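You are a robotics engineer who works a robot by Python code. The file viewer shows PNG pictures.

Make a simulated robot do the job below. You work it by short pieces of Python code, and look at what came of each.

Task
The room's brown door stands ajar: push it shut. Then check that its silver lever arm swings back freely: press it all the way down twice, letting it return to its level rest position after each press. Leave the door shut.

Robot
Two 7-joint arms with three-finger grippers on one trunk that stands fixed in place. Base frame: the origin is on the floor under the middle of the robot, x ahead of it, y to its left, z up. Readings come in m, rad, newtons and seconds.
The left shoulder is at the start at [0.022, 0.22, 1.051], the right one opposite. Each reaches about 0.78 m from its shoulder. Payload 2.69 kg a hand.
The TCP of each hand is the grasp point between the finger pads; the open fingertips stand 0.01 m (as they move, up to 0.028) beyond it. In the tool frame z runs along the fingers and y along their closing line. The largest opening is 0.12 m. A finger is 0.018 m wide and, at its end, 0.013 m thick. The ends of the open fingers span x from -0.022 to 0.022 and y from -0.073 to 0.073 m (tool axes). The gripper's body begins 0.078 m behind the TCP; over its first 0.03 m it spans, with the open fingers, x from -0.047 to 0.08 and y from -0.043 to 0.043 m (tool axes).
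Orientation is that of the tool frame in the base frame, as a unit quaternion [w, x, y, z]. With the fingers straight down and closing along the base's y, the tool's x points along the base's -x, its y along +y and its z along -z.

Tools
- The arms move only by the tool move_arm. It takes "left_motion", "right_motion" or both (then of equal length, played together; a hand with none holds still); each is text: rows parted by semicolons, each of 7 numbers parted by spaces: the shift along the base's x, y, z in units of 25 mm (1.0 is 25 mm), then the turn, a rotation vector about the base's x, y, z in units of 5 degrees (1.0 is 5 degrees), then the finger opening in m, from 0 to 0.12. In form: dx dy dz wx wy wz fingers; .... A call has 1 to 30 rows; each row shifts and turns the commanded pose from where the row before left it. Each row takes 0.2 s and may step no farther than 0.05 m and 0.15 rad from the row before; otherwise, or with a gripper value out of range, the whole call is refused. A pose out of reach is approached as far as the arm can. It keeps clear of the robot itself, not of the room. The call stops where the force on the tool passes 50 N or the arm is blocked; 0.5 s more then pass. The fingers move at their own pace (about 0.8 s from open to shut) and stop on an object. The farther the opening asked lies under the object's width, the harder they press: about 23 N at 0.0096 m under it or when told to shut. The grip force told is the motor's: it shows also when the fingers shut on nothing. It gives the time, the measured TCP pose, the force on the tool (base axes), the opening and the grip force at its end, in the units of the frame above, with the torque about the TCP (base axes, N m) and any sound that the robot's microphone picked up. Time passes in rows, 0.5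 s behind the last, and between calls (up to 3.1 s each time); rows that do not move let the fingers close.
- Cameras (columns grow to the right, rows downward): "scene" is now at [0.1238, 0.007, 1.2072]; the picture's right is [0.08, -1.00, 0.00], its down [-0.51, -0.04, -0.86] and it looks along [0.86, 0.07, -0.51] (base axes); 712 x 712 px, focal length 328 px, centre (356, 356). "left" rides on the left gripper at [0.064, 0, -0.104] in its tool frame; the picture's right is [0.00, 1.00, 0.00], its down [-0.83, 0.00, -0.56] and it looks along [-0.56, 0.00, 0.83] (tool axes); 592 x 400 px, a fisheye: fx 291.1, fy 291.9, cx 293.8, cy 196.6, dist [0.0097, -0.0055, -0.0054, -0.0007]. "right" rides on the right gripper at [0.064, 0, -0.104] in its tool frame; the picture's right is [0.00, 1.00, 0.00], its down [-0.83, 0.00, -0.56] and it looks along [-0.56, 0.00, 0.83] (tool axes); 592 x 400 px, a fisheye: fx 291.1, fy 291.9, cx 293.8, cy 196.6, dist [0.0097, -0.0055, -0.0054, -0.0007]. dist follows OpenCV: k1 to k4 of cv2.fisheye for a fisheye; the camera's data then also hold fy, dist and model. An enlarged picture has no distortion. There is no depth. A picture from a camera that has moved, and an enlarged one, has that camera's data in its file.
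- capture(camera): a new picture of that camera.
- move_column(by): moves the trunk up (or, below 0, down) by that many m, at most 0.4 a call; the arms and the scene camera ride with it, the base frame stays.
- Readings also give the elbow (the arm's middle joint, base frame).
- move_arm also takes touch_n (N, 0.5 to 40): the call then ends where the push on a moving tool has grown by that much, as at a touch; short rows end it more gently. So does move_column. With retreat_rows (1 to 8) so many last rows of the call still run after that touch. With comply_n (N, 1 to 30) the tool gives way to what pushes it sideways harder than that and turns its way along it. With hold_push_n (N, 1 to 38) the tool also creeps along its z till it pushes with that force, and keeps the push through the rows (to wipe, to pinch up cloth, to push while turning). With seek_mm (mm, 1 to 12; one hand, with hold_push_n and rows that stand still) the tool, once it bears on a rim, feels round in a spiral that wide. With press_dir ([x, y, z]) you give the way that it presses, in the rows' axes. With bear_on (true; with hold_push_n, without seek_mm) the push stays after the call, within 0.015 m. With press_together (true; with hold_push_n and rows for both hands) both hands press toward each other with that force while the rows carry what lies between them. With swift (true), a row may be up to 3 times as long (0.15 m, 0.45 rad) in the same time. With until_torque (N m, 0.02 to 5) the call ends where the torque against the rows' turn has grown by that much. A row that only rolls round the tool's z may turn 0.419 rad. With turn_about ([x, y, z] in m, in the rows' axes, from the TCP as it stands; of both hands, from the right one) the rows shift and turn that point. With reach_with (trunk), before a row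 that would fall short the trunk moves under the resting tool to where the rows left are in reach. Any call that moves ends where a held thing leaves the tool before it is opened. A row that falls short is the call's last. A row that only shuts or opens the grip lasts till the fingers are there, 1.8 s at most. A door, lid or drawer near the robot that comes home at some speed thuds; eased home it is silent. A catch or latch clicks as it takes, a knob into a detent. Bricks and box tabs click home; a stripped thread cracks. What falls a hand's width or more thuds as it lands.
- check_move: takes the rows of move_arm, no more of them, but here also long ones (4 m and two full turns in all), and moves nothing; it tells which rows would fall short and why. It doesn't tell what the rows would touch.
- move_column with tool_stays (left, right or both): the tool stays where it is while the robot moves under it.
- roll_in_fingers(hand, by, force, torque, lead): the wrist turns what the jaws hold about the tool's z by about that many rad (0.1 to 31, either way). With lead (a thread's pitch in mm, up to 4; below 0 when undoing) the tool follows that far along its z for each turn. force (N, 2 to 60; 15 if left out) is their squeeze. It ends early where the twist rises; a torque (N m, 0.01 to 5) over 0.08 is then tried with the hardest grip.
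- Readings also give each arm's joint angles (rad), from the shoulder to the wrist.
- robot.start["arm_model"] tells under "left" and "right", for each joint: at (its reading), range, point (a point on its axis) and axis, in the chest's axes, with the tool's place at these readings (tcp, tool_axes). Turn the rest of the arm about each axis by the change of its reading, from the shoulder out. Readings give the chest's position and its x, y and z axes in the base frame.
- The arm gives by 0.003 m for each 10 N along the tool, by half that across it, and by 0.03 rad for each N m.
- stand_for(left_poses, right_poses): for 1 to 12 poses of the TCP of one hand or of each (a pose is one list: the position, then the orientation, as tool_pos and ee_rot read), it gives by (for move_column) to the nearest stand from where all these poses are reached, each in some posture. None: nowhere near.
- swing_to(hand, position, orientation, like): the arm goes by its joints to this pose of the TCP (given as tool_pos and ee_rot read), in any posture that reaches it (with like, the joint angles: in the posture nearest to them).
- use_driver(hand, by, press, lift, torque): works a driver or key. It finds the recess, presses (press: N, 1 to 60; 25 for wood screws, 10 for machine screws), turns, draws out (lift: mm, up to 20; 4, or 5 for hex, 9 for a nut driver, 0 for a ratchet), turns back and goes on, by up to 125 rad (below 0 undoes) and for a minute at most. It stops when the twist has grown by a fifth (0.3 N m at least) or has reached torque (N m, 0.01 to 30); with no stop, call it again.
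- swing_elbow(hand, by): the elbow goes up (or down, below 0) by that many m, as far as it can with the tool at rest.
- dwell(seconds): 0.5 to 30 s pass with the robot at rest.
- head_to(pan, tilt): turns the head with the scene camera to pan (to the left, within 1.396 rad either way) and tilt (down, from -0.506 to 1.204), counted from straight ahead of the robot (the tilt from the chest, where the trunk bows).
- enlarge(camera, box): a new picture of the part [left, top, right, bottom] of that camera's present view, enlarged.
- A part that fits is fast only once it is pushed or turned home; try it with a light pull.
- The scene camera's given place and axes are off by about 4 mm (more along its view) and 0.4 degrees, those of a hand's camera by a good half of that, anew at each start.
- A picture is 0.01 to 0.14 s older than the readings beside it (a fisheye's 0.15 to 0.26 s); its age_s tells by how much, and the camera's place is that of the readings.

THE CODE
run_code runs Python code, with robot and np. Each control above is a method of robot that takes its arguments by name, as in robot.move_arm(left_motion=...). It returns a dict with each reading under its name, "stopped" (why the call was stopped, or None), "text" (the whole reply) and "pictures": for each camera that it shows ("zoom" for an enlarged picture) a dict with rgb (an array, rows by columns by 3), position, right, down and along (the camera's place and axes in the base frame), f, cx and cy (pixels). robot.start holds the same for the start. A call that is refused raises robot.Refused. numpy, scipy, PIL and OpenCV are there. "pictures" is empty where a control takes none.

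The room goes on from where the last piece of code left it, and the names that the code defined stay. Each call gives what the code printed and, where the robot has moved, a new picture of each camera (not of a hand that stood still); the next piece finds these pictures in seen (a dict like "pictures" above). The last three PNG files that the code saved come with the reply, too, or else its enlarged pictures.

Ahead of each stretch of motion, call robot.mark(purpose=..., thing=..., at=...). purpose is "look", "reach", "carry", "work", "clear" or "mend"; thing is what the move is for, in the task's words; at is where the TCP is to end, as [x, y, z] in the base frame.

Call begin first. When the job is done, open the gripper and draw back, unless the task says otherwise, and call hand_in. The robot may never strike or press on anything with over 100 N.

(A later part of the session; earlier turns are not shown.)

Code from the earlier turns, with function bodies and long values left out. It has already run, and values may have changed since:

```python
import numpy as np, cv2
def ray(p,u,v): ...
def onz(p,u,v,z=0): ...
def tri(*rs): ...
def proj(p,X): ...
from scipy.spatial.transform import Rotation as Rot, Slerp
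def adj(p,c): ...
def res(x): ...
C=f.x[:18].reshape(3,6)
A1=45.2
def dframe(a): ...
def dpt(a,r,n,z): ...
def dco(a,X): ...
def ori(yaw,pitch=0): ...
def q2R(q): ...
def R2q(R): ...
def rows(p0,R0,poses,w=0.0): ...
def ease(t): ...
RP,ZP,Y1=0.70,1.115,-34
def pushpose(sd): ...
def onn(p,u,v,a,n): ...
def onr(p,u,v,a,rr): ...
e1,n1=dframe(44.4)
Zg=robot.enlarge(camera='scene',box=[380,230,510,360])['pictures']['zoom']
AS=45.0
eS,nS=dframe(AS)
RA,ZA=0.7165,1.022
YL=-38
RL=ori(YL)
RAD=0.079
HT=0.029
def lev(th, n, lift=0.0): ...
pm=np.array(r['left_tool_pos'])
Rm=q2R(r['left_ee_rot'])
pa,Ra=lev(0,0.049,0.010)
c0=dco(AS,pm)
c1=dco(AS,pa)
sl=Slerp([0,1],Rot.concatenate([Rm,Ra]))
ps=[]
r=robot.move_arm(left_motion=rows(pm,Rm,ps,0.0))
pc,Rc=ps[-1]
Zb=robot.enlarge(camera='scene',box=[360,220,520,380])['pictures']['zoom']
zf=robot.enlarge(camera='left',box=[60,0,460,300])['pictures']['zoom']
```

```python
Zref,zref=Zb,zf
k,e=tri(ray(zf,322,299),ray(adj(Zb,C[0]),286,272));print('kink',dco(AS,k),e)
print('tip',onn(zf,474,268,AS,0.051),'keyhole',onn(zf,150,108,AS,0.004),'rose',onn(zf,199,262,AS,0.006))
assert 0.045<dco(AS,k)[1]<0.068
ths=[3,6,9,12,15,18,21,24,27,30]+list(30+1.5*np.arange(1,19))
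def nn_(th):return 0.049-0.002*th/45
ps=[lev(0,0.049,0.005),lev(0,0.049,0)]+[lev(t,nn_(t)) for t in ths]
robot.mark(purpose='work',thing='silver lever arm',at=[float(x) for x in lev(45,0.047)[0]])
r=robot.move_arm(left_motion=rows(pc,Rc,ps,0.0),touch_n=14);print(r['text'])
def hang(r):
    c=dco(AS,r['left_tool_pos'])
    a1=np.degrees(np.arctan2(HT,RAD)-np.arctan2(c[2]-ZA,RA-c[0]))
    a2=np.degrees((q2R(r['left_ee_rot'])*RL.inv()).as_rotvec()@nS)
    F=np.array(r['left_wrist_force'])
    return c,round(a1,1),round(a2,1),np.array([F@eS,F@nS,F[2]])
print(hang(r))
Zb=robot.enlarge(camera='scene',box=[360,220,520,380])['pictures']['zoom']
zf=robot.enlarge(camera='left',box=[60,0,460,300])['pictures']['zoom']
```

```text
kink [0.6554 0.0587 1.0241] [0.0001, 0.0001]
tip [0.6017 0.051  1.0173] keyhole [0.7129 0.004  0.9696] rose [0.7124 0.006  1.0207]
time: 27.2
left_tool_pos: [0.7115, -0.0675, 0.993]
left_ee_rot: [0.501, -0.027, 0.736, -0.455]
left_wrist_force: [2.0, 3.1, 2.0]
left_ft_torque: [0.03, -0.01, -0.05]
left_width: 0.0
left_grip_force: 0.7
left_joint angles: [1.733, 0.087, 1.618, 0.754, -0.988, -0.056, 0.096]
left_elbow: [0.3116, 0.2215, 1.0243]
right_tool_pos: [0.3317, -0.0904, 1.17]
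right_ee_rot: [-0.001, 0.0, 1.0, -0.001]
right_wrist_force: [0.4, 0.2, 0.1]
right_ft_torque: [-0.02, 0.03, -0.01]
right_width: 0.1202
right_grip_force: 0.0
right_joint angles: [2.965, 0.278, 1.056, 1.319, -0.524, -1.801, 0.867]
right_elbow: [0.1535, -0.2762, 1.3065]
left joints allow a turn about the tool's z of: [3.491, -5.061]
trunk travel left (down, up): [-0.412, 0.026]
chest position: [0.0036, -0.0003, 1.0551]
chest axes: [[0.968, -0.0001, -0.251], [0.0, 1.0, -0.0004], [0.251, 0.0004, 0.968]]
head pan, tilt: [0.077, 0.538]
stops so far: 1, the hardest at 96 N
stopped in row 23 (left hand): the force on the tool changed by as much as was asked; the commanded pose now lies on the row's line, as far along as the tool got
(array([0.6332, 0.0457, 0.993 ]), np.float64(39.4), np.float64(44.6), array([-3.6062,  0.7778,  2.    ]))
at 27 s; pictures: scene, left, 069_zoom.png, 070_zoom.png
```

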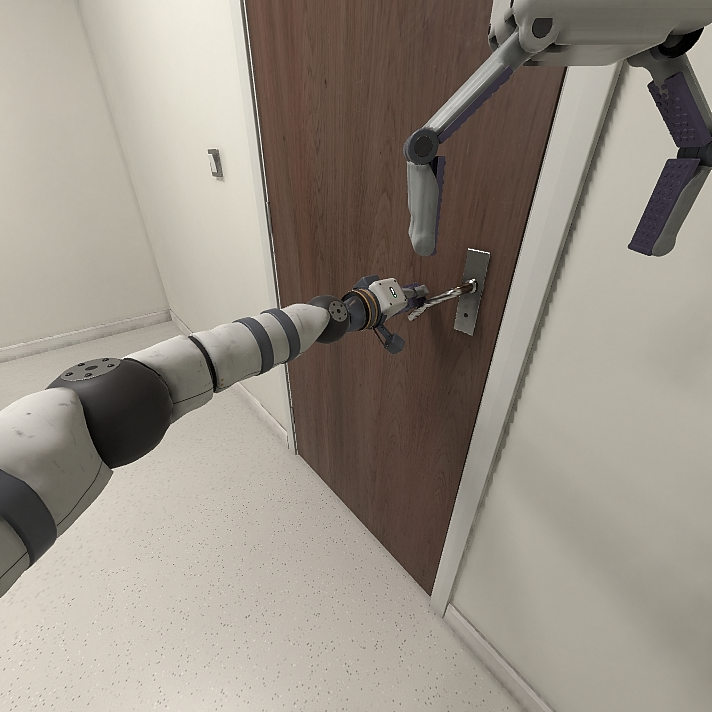

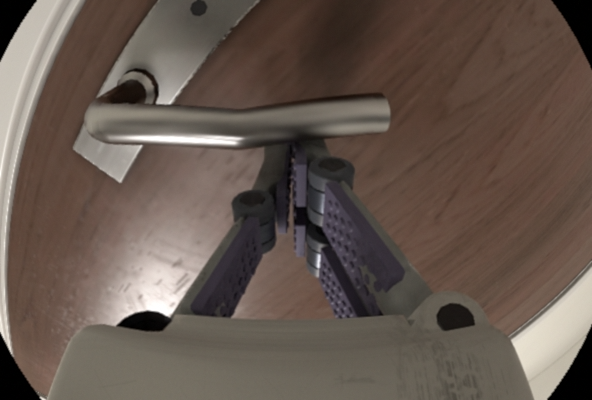

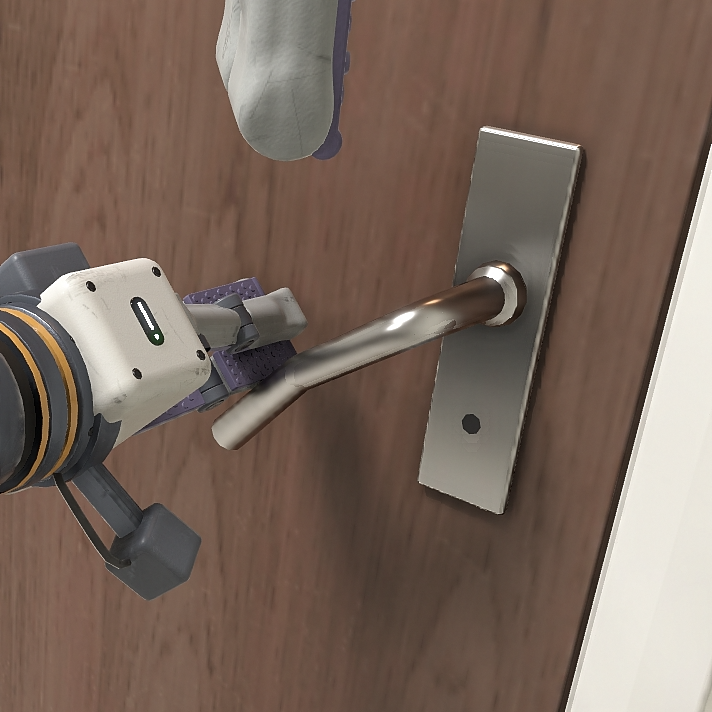

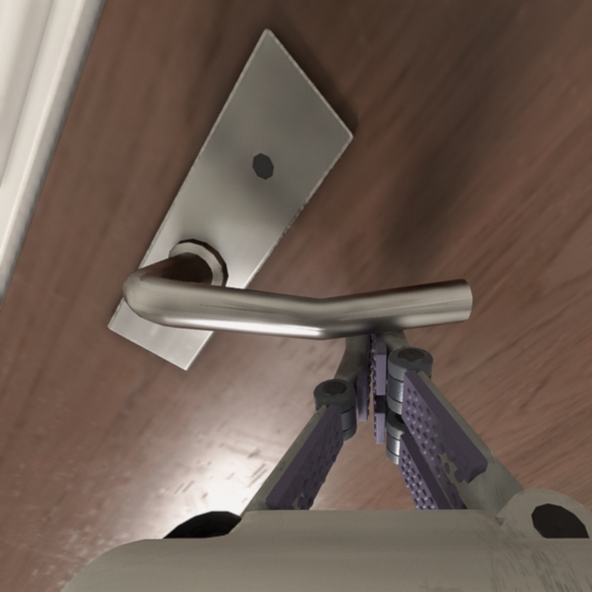

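```python
def lang(z,tip,rose):
    t=onn(z,*tip,AS,0.051);o=onn(z,*rose,AS,0.006)
    return np.degrees(np.arctan2(o[2]-t[2],o[0]-t[0])),np.hypot(o[2]-t[2],o[0]-t[0]),o
print('rest',lang(zref,(474,268),(199,262)),'now',lang(zf,(470,299),(198,267)))
print('scene rest',lang(adj(Zg,C[0]),(104,383),(480,317)),'now',lang(adj(Zb,C[0]),(224,439),(498,293)))
pA,_=lev(40,0.047);pB,_=lev(43,0.047)
Rm=q2R(r['left_ee_rot'])
ps=[(pA+(pB-pA)*i/3,Rm) for i in range(1,4)]
robot.mark(purpose='work',thing='silver lever arm',at=[float(x) for x in lev(41,0.047)[0]])
r=robot.move_arm(left_motion=rows(pA,Rm,ps,0.0),touch_n=24);print(r['text']);print(hang(r))
Zb=robot.enlarge(camera='scene',box=[360,220,520,380])['pictures']['zoom']
zf=robot.enlarge(camera='left',box=[60,0,460,300])['pictures']['zoom']
```

```text
rest (np.float64(1.76607864602208), np.float64(0.1107662624054643), array([0.7124, 0.006 , 1.0207])) now (np.float64(41.53215010484096), np.float64(0.11068158335635898), array([0.7134, 0.006 , 1.0181]))
scene rest (np.float64(21.508625851859794), np.float64(0.12401765887993889), array([0.7085, 0.006 , 1.0155])) now (np.float64(41.5529858373407), np.float64(0.1195960463252833), array([0.716 , 0.006 , 1.0203]))
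time: 28.0
left_tool_pos: [0.7104, -0.0681, 0.9907]
left_ee_rot: [0.5, -0.033, 0.734, -0.458]
left_wrist_force: [4.7, 4.2, 7.0]
left_ft_torque: [0.0, -0.03, -0.01]
left_width: 0.0
left_grip_force: 0.2
left_joint angles: [1.73, 0.089, 1.607, 0.759, -0.979, -0.04, 0.108]
left_elbow: [0.3116, 0.2215, 1.0243]
right_tool_pos: [0.3317, -0.0903, 1.17]
right_ee_rot: [-0.001, 0.0, 1.0, -0.001]
right_wrist_force: [1.1, -0.1, 0.0]
right_ft_torque: [0.04, 0.02, -0.01]
right_width: 0.1202
right_grip_force: 0.0
right_joint angles: [2.964, 0.278, 1.056, 1.319, -0.524, -1.801, 0.867]
right_elbow: [0.1535, -0.2762, 1.3065]
left joints allow a turn about the tool's z of: [3.491, -5.061]
trunk travel left (down, up): [-0.412, 0.026]
chest position: [0.0034, -0.0002, 1.0554]
chest axes: [[0.9683, -0.0001, -0.2497], [0.0, 1.0, -0.0005], [0.2497, 0.0005, 0.9683]]
head pan, tilt: [0.077, 0.538]
stops so far: 1, the hardest at 96 N
(array([0.6344, 0.046 , 0.9907]), np.float64(41.0), np.float64(45.2), array([-6.2933, -0.3536,  7.    ]))
at 28 s; pictures: scene, 073_zoom.png, 074_zoom.png
```

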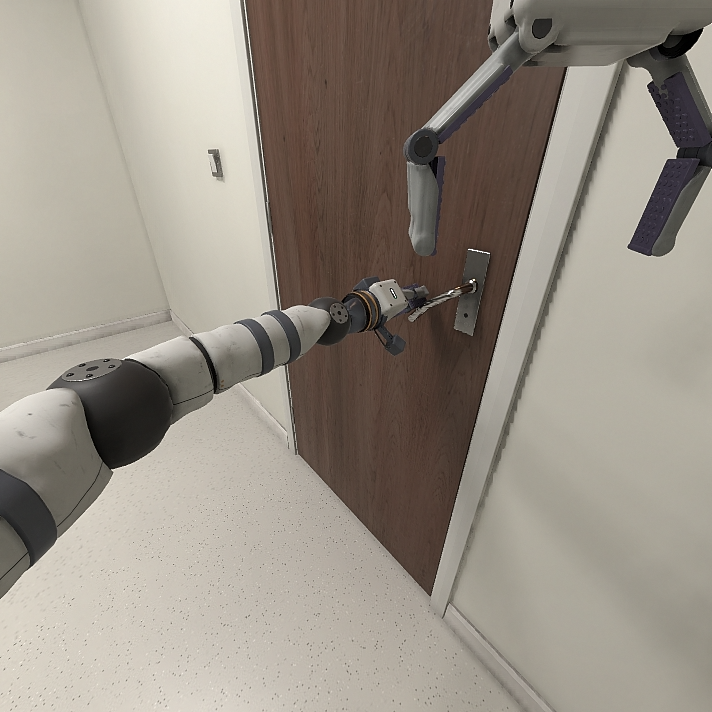

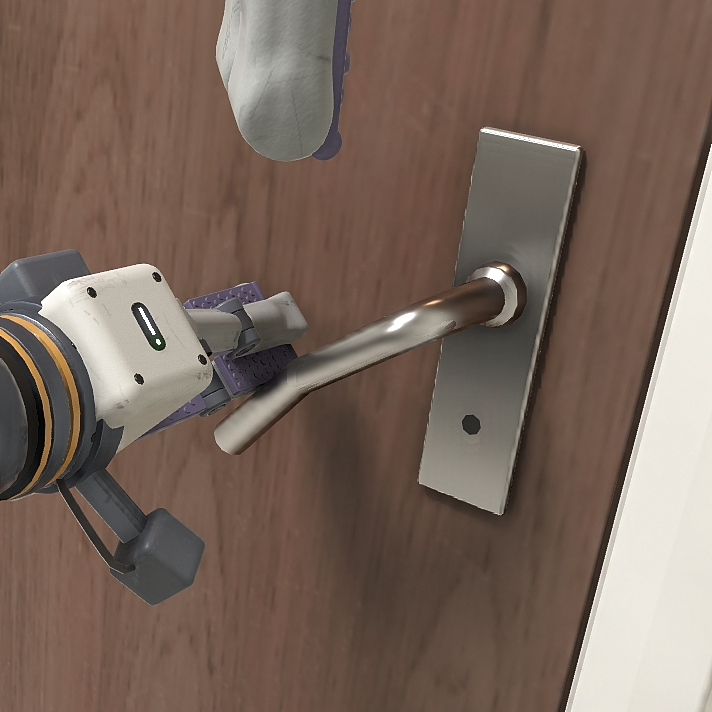

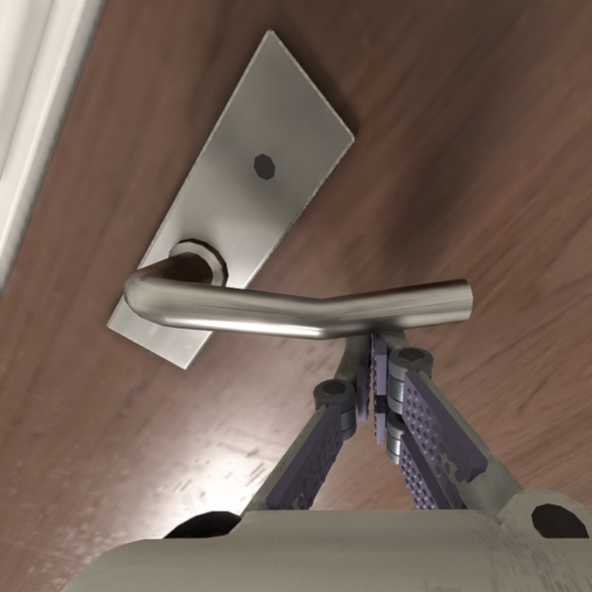

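```python
Zprev=Zb
pA,_=lev(40,0.047);pB,_=lev(43.3,0.047)
Rm=q2R(r['left_ee_rot'])
ps=[(pA+(pB-pA)*i/3,Rm) for i in range(1,4)]
r=robot.move_arm(left_motion=rows(pA,Rm,ps,0.0),touch_n=20);print(r['text']);print(hang(r))
Zb=robot.enlarge(camera='scene',box=[360,220,520,380])['pictures']['zoom']
zf=robot.enlarge(camera='left',box=[60,0,460,300])['pictures']['zoom']
```

```text
time: 28.9
left_tool_pos: [0.7101, -0.0662, 0.991]
left_ee_rot: [0.503, -0.036, 0.732, -0.459]
left_wrist_force: [8.4, 7.8, 15.1]
left_ft_torque: [-0.07, 0.04, -0.02]
left_width: 0.0
left_grip_force: 0.1
left_joint angles: [1.731, 0.093, 1.593, 0.768, -0.974, -0.023, 0.115]
left_elbow: [0.3113, 0.2224, 1.0262]
right_tool_pos: [0.3316, -0.0889, 1.1687]
right_ee_rot: [-0.001, 0.0, 1.0, -0.001]
right_wrist_force: [-0.1, -0.2, 0.1]
right_ft_torque: [-0.01, 0.01, -0.04]
right_width: 0.1202
right_grip_force: 0.0
right_joint angles: [2.962, 0.278, 1.056, 1.321, -0.524, -1.799, 0.867]
right_elbow: [0.1535, -0.2762, 1.3065]
left joints allow a turn about the tool's z of: [5.061, -6.283]
trunk travel left (down, up): [-0.412, 0.026]
chest position: [0.0035, 0.0007, 1.0548]
chest axes: [[0.9685, -0.0002, -0.249], [0.0, 1.0, -0.0008], [0.249, 0.0008, 0.9685]]
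head pan, tilt: [0.077, 0.538]
stops so far: 1, the hardest at 96 N
(array([0.6333, 0.0476, 0.991 ]), np.float64(40.6), np.float64(45.3), array([-11.4551,  -0.4243,  15.1   ]))
at 29 s; pictures: scene, 077_zoom.png, 078_zoom.png
```

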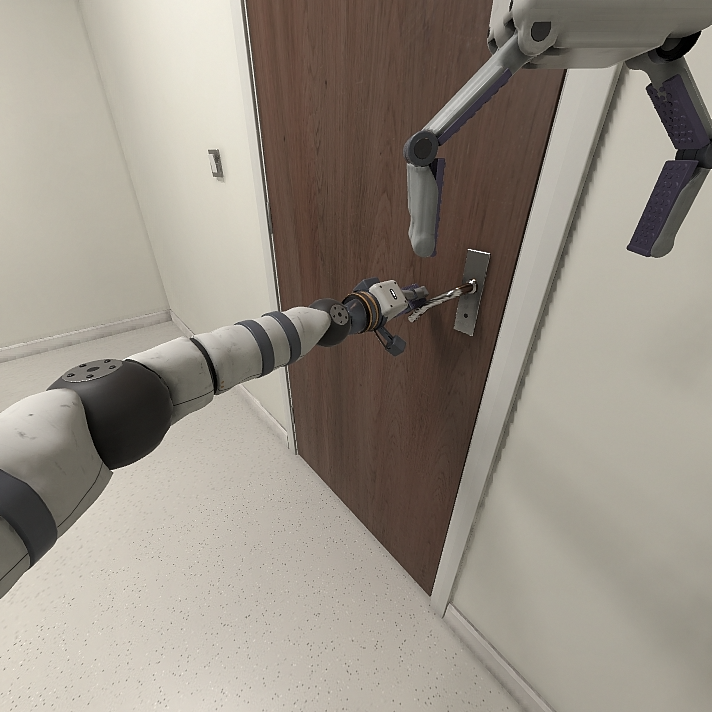

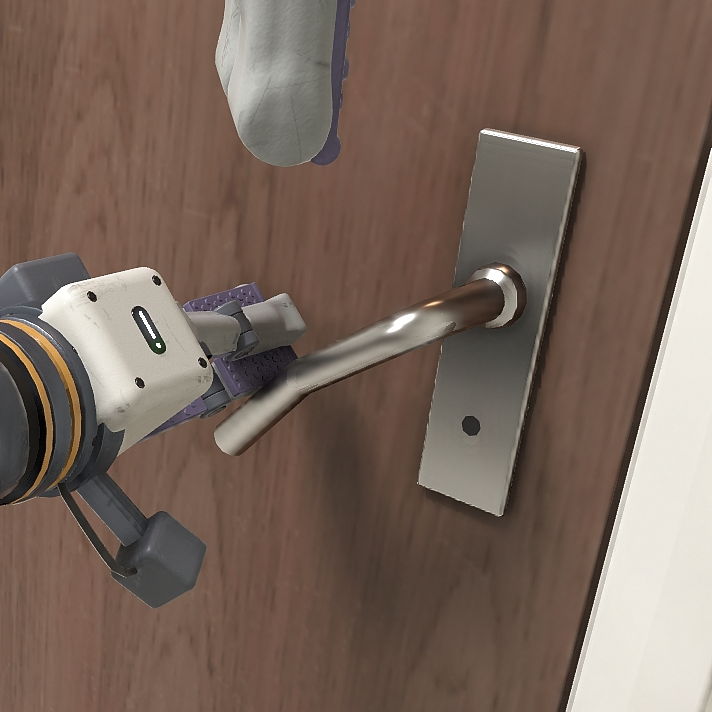

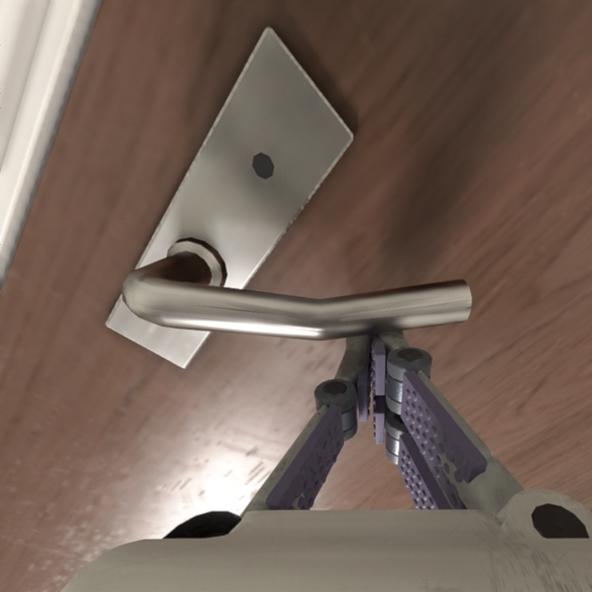

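```python
a_,b_=lev(45,nn_(45))[0],lev(46.5,nn_(46.5))[0];u=(b_-a_)/np.linalg.norm(b_-a_)
pc=a_+u*((np.array([0.7115,-0.0675,0.993])-a_)@u+0.001)+(lev(43,.047)[0]-pA)+(pB-pA)
Rc=lev(45.2,0.047)[1]
print(dco(AS,pc),dco(AS,lev(46.5,0.047)[0]))
ths=[44,41,37,32,26,20,14,8,3]
off=pc-lev(46.3,0.047)[0];off-=nS*(off@nS)
ps=[(lev(t,0.047-0.003*(46-t)/46)[0]+off*t/46,lev(min(t,44),0)[1]) for t in ths]+[lev(0,0.044,0.002),lev(0,0.046,0.007),lev(0,0.048,0.010)]
robot.mark(purpose='work',thing='silver lever arm',at=[float(x) for x in ps[-1][0]])
r=robot.move_arm(left_motion=rows(pc,Rc,ps,0.0));print(r['text']);print(hang(r))
pc,Rc=ps[-1]
Zb=robot.enlarge(camera='scene',box=[360,220,520,380])['pictures']['zoom']
zf=robot.enlarge(camera='left',box=[60,0,460,300])['pictures']['zoom']
```

```text
[0.6402 0.0472 0.985 ] [0.6411 0.047  0.9847]
time: 31.7
left_tool_pos: [0.7088, -0.0699, 1.0605]
left_ee_rot: [0.669, 0.231, 0.667, -0.232]
left_wrist_force: [-1.8, 0.1, -0.2]
left_ft_torque: [-0.01, 0.04, 0.0]
left_width: 0.0
left_grip_force: 0.1
left_joint angles: [1.983, 0.084, 1.223, 0.829, -1.03, 0.138, -0.194]
left_elbow: [0.3142, 0.2194, 1.0845]
right_tool_pos: [0.3315, -0.0899, 1.17]
right_ee_rot: [-0.001, 0.0, 1.0, -0.001]
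right_wrist_force: [0.7, 0.2, 0.5]
right_ft_torque: [0.02, -0.01, 0.01]
right_width: 0.1202
right_grip_force: 0.0
right_joint angles: [2.964, 0.278, 1.056, 1.319, -0.524, -1.801, 0.867]
right_elbow: [0.1535, -0.2762, 1.3065]
left joints allow a turn about the tool's z of: [3.491, -6.283]
trunk travel left (down, up): [-0.412, 0.026]
chest position: [0.0037, 0.0003, 1.0565]
chest axes: [[0.9682, 0.0, -0.2503], [0.0, 1.0, 0.0], [0.2503, 0.0, 0.9682]]
head pan, tilt: [0.077, 0.538]
heard: thud
stops so far: 1, the hardest at 96 N
(array([0.6368, 0.0459, 1.0605]), np.float64(-5.6), np.float64(0.0), array([ 1.2021,  1.3435, -0.2   ]))
at 32 s; pictures: scene, left, 081_zoom.png, 082_zoom.png
```

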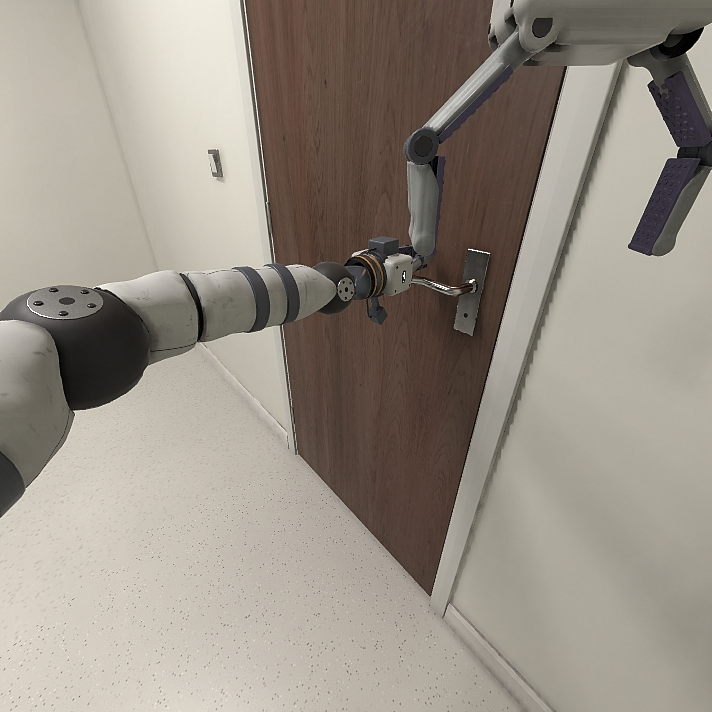

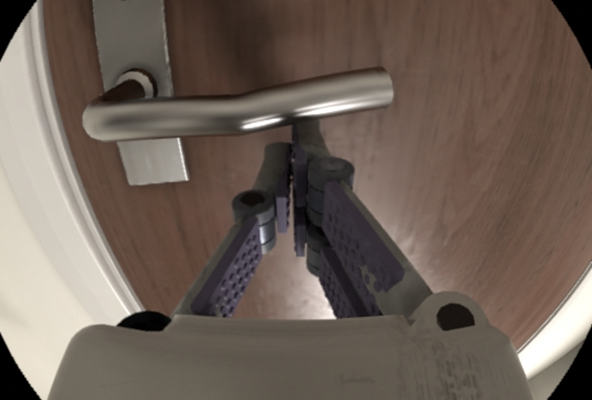

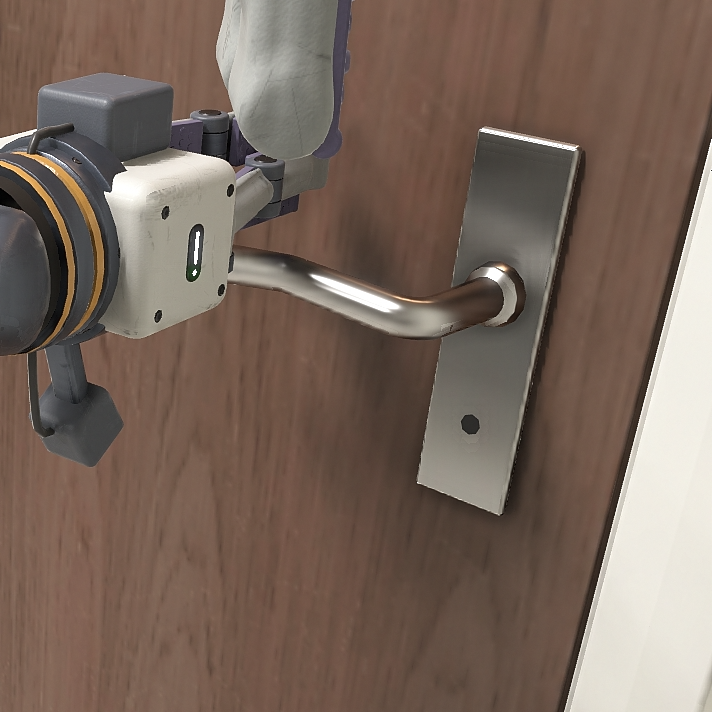

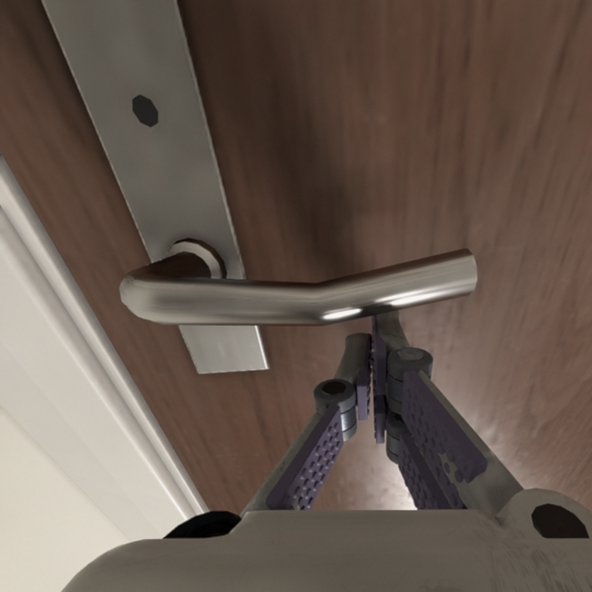

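```python
print('rest now',lang(zf,(474,271),(197,265)))
ths=[3,8,14,20,26,31,35,38,40.5,42.5,44,45,45.7]
ps=[lev(0,0.048,0.006),lev(0,0.048,0.001)]+[lev(t,0.048-0.002*t/45) for t in ths]
robot.mark(purpose='work',thing='silver lever arm',at=[float(x) for x in lev(41,0.046)[0]])
r=robot.move_arm(left_motion=rows(pc,Rc,ps,0.0));print(r['text']);print(hang(r))
pc,Rc=ps[-1]
Zb=robot.enlarge(camera='scene',box=[360,220,520,380])['pictures']['zoom']
```

```text
rest now (np.float64(1.8639864343181203), np.float64(0.1095338007470187), array([0.7126, 0.006 , 1.0206]))
time: 35.1
left_tool_pos: [0.7111, -0.0686, 0.9903]
left_ee_rot: [0.501, -0.037, 0.732, -0.459]
left_wrist_force: [10.0, 7.8, 14.3]
left_ft_torque: [0.0, 0.03, -0.03]
left_width: 0.0
left_grip_force: 0.0
left_joint angles: [1.735, 0.084, 1.587, 0.756, -0.953, -0.026, 0.106]
left_elbow: [0.3152, 0.2147, 1.0263]
right_tool_pos: [0.3313, -0.0894, 1.1683]
right_ee_rot: [-0.002, 0.0, 1.0, -0.002]
right_wrist_force: [0.6, -0.5, 0.5]
right_ft_torque: [0.01, 0.01, -0.01]
right_width: 0.1202
right_grip_force: 0.1
right_joint angles: [2.962, 0.278, 1.054, 1.321, -0.524, -1.799, 0.867]
right_elbow: [0.156, -0.2741, 1.3033]
left joints allow a turn about the tool's z of: [3.491, -5.061]
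trunk travel left (down, up): [-0.412, 0.026]
chest position: [0.0021, 0.0002, 1.0552]
chest axes: [[0.9684, -0.0002, -0.2495], [0.0, 1.0, -0.0009], [0.2495, 0.0008, 0.9684]]
head pan, tilt: [0.077, 0.538]
stops so far: 1, the hardest at 96 N
(array([0.6343, 0.0452, 0.9903]), np.float64(41.2), np.float64(45.5), array([-12.5865,  -1.5556,  14.3   ]))
at 35 s; pictures: scene, left, 085_zoom.png
```

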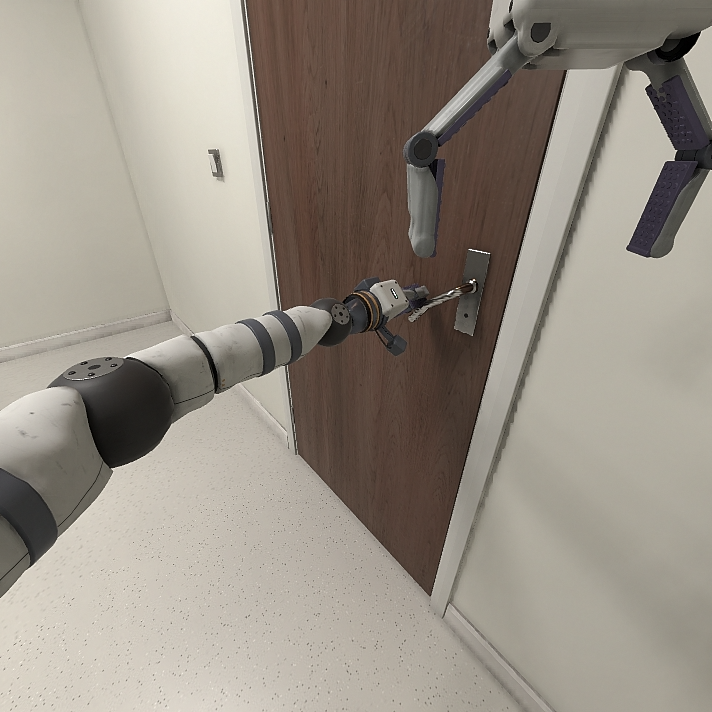

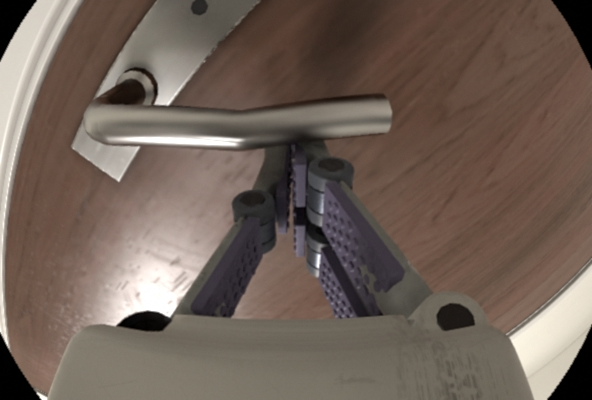

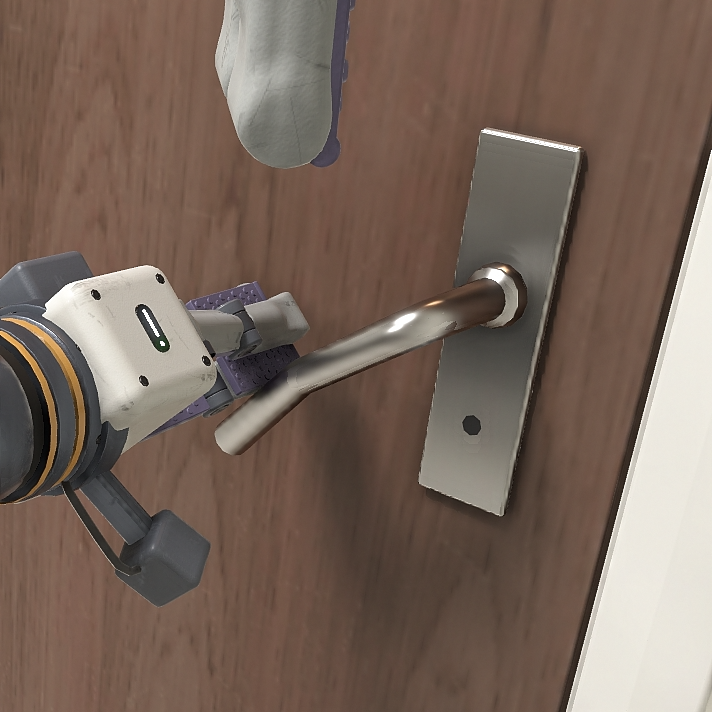

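```python
ths=[44,41,37,32,26,20,15,10.5,7,4.5,2.5,1]
ps=[lev(t,0.046-0.003*(46-t)/46) for t in ths]+[lev(0,0.043,0.001),lev(0,0.043,0.004),lev(0,0.045,0.009),lev(0,0.048,0.014)]
robot.mark(purpose='work',thing='silver lever arm',at=[float(x) for x in ps[-1][0]])
r=robot.move_arm(left_motion=rows(pc,Rc,ps,0.0));print(r['text']);print(hang(r))
pc,Rc=ps[-1]
Zb=robot.enlarge(camera='scene',box=[360,220,520,380])['pictures']['zoom']
```

```text
time: 38.6
left_tool_pos: [0.7072, -0.0702, 1.0652]
left_ee_rot: [0.67, 0.232, 0.667, -0.229]
left_wrist_force: [-0.3, -0.4, -0.2]
left_ft_torque: [0.0, -0.02, 0.0]
left_width: 0.0
left_grip_force: 0.0
left_joint angles: [1.998, 0.08, 1.201, 0.836, -0.988, 0.145, -0.216]
left_elbow: [0.3111, 0.2172, 1.0916]
right_tool_pos: [0.3317, -0.0892, 1.1696]
right_ee_rot: [-0.001, 0.0, 1.0, -0.001]
right_wrist_force: [-0.7, 0.1, -0.1]
right_ft_torque: [-0.05, 0.0, 0.01]
right_width: 0.1202
right_grip_force: 0.0
right_joint angles: [2.964, 0.278, 1.056, 1.319, -0.522, -1.801, 0.867]
right_elbow: [0.1579, -0.2777, 1.3032]
left joints allow a turn about the tool's z of: [3.491, -6.283]
trunk travel left (down, up): [-0.412, 0.026]
chest position: [0.0026, -0.0008, 1.0544]
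chest axes: [[0.9682, 0.0, -0.2501], [0.0, 1.0, -0.0001], [0.2501, 0.0001, 0.9682]]
head pan, tilt: [0.077, 0.538]
heard: thud
stops so far: 1, the hardest at 96 N
(array([0.6382, 0.0468, 1.0652]), np.float64(-8.7), np.float64(-0.3), array([ 0.495 , -0.0707, -0.2   ]))
at 39 s; pictures: scene, left, 088_zoom.png
```

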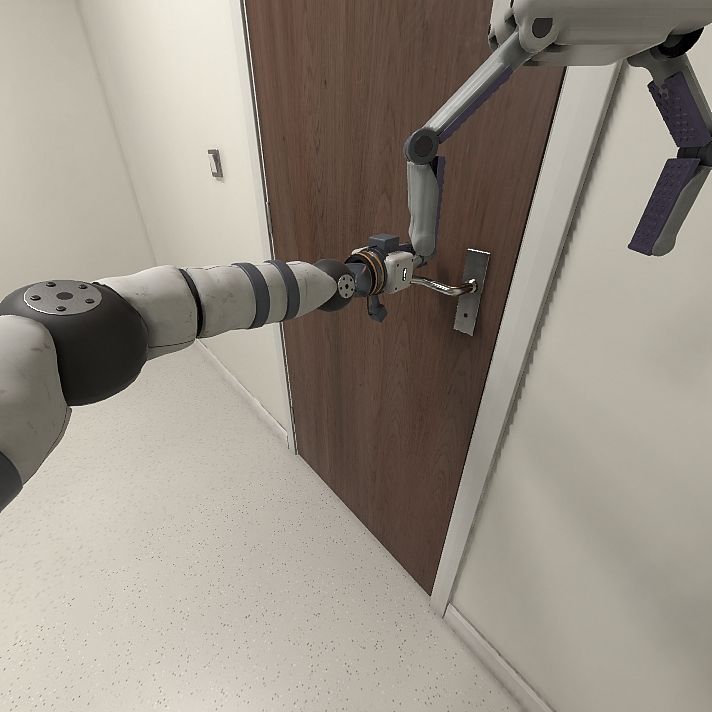

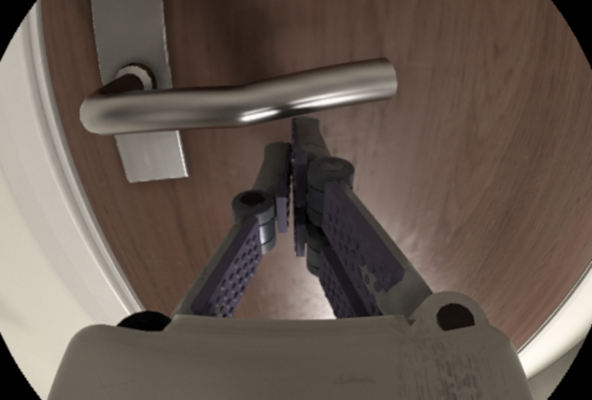

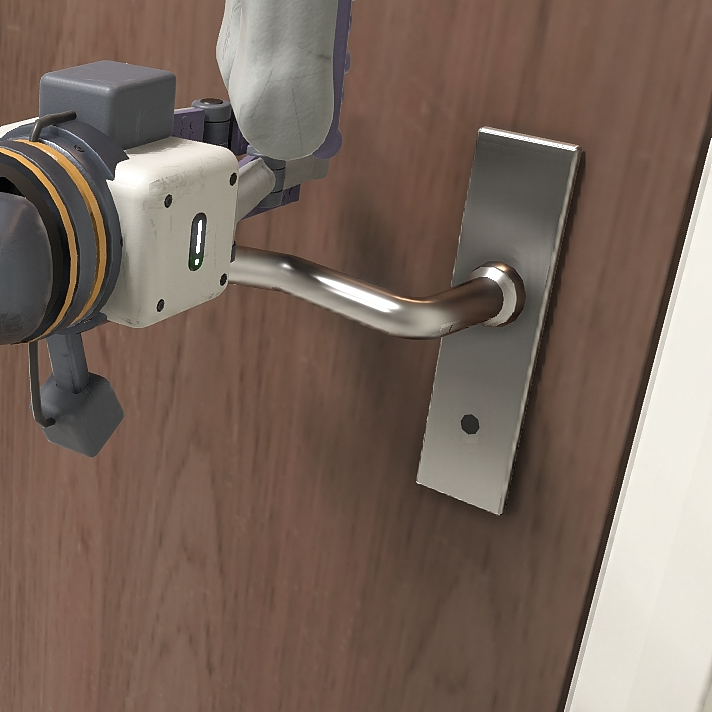

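```python
pe=dpt(AS,0.625,0.23,1.09)
ps=[(pc+(pe-pc)*ease(i/10),Rc) for i in range(1,11)]
m=rows(pc,Rc,ps[:4],0.0)+'; '+rows(*ps[3],ps[4:],0.12)
robot.mark(purpose='clear',thing='silver lever arm',at=[float(x) for x in pe])
r=robot.move_arm(left_motion=m);print(r['text'])
Zb=robot.enlarge(camera='scene',box=[360,220,520,380])['pictures']['zoom']
Zc=robot.enlarge(camera='scene',box=[370,530,490,650])['pictures']['zoom']
zf=robot.enlarge(camera='left',box=[160,0,420,160])['pictures']['zoom']
```

```text
time: 41.1
left_tool_pos: [0.5871, 0.0686, 1.0893]
left_ee_rot: [0.669, 0.233, 0.667, -0.231]
left_wrist_force: [0.0, -0.2, 0.0]
left_ft_torque: [0.02, 0.03, -0.01]
left_width: 0.1193
left_grip_force: 0.0
left_joint angles: [2.471, 0.642, 0.806, 1.796, -0.658, 0.445, -0.422]
left_elbow: [0.2282, 0.3786, 1.1825]
right_tool_pos: [0.332, -0.0893, 1.1693]
right_ee_rot: [-0.001, 0.0, 1.0, -0.001]
right_wrist_force: [0.7, 0.1, -0.2]
right_ft_torque: [0.02, -0.02, 0.01]
right_width: 0.1202
right_grip_force: 0.1
right_joint angles: [2.964, 0.278, 1.056, 1.319, -0.522, -1.801, 0.867]
right_elbow: [0.1579, -0.2777, 1.3032]
left joints allow a turn about the tool's z of: [3.84, -5.934]
trunk travel left (down, up): [-0.412, 0.026]
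chest position: [0.0028, -0.0009, 1.0544]
chest axes: [[0.9682, 0.0, -0.2503], [0.0, 1.0, 0.0], [0.2503, 0.0, 0.9682]]
head pan, tilt: [0.077, 0.538]
stops so far: 1, the hardest at 96 N
at 41 s; pictures: scene, left, 091_zoom.png, 092_zoom.png, 093_zoom.png
```

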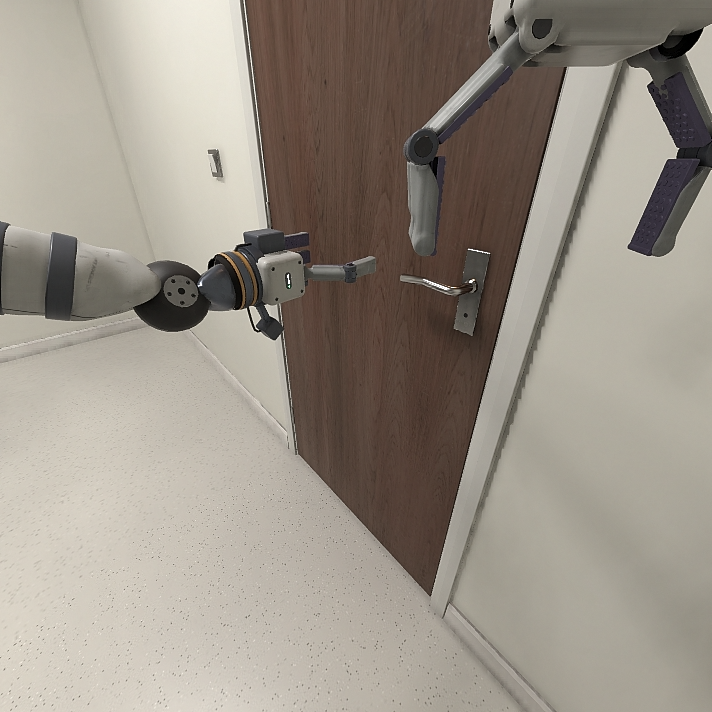

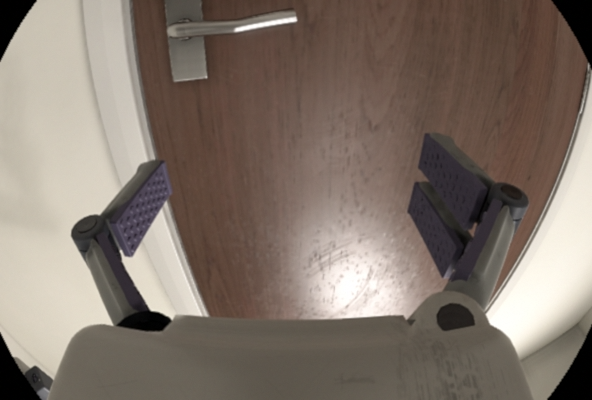

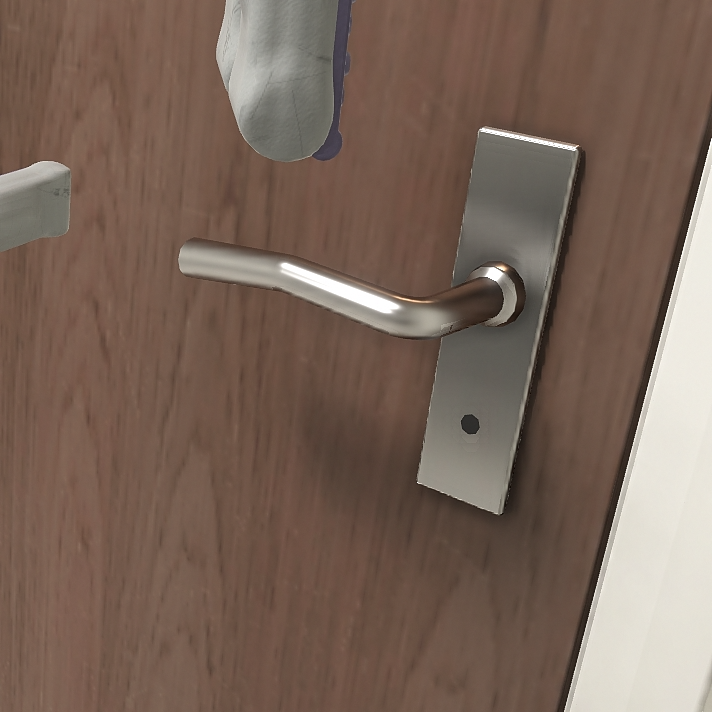

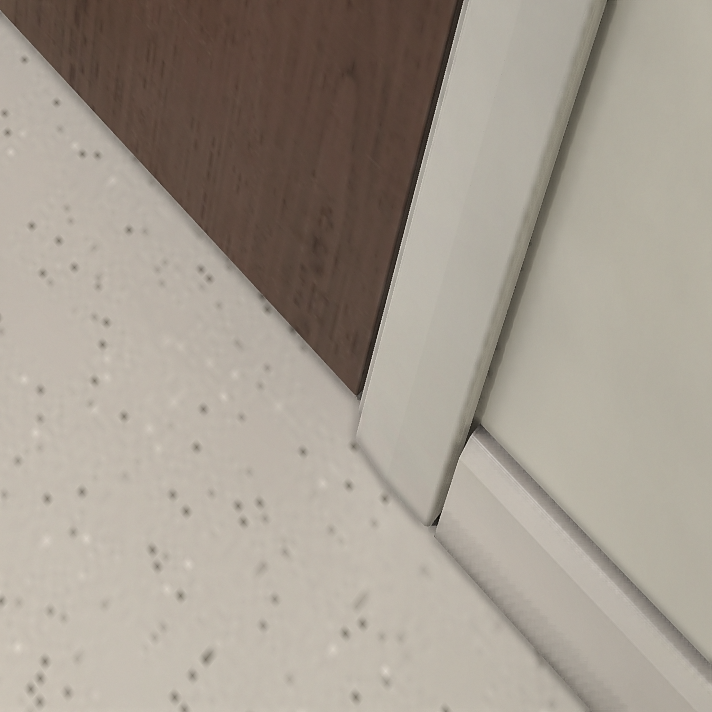

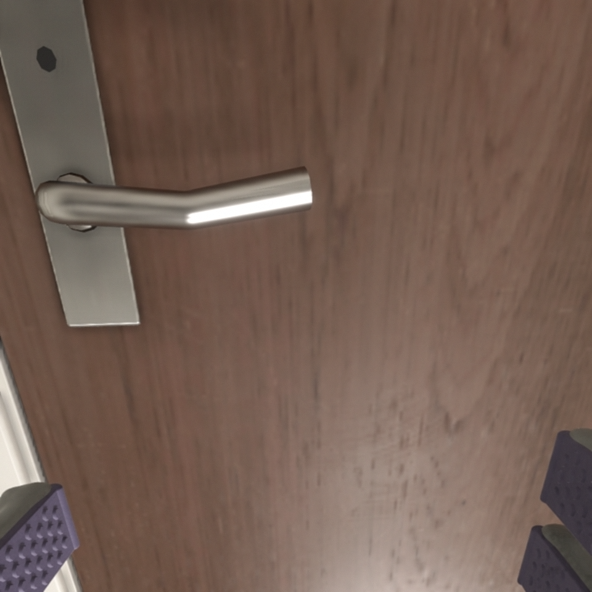

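Request:
hand_in()

```text
Handed in.
```

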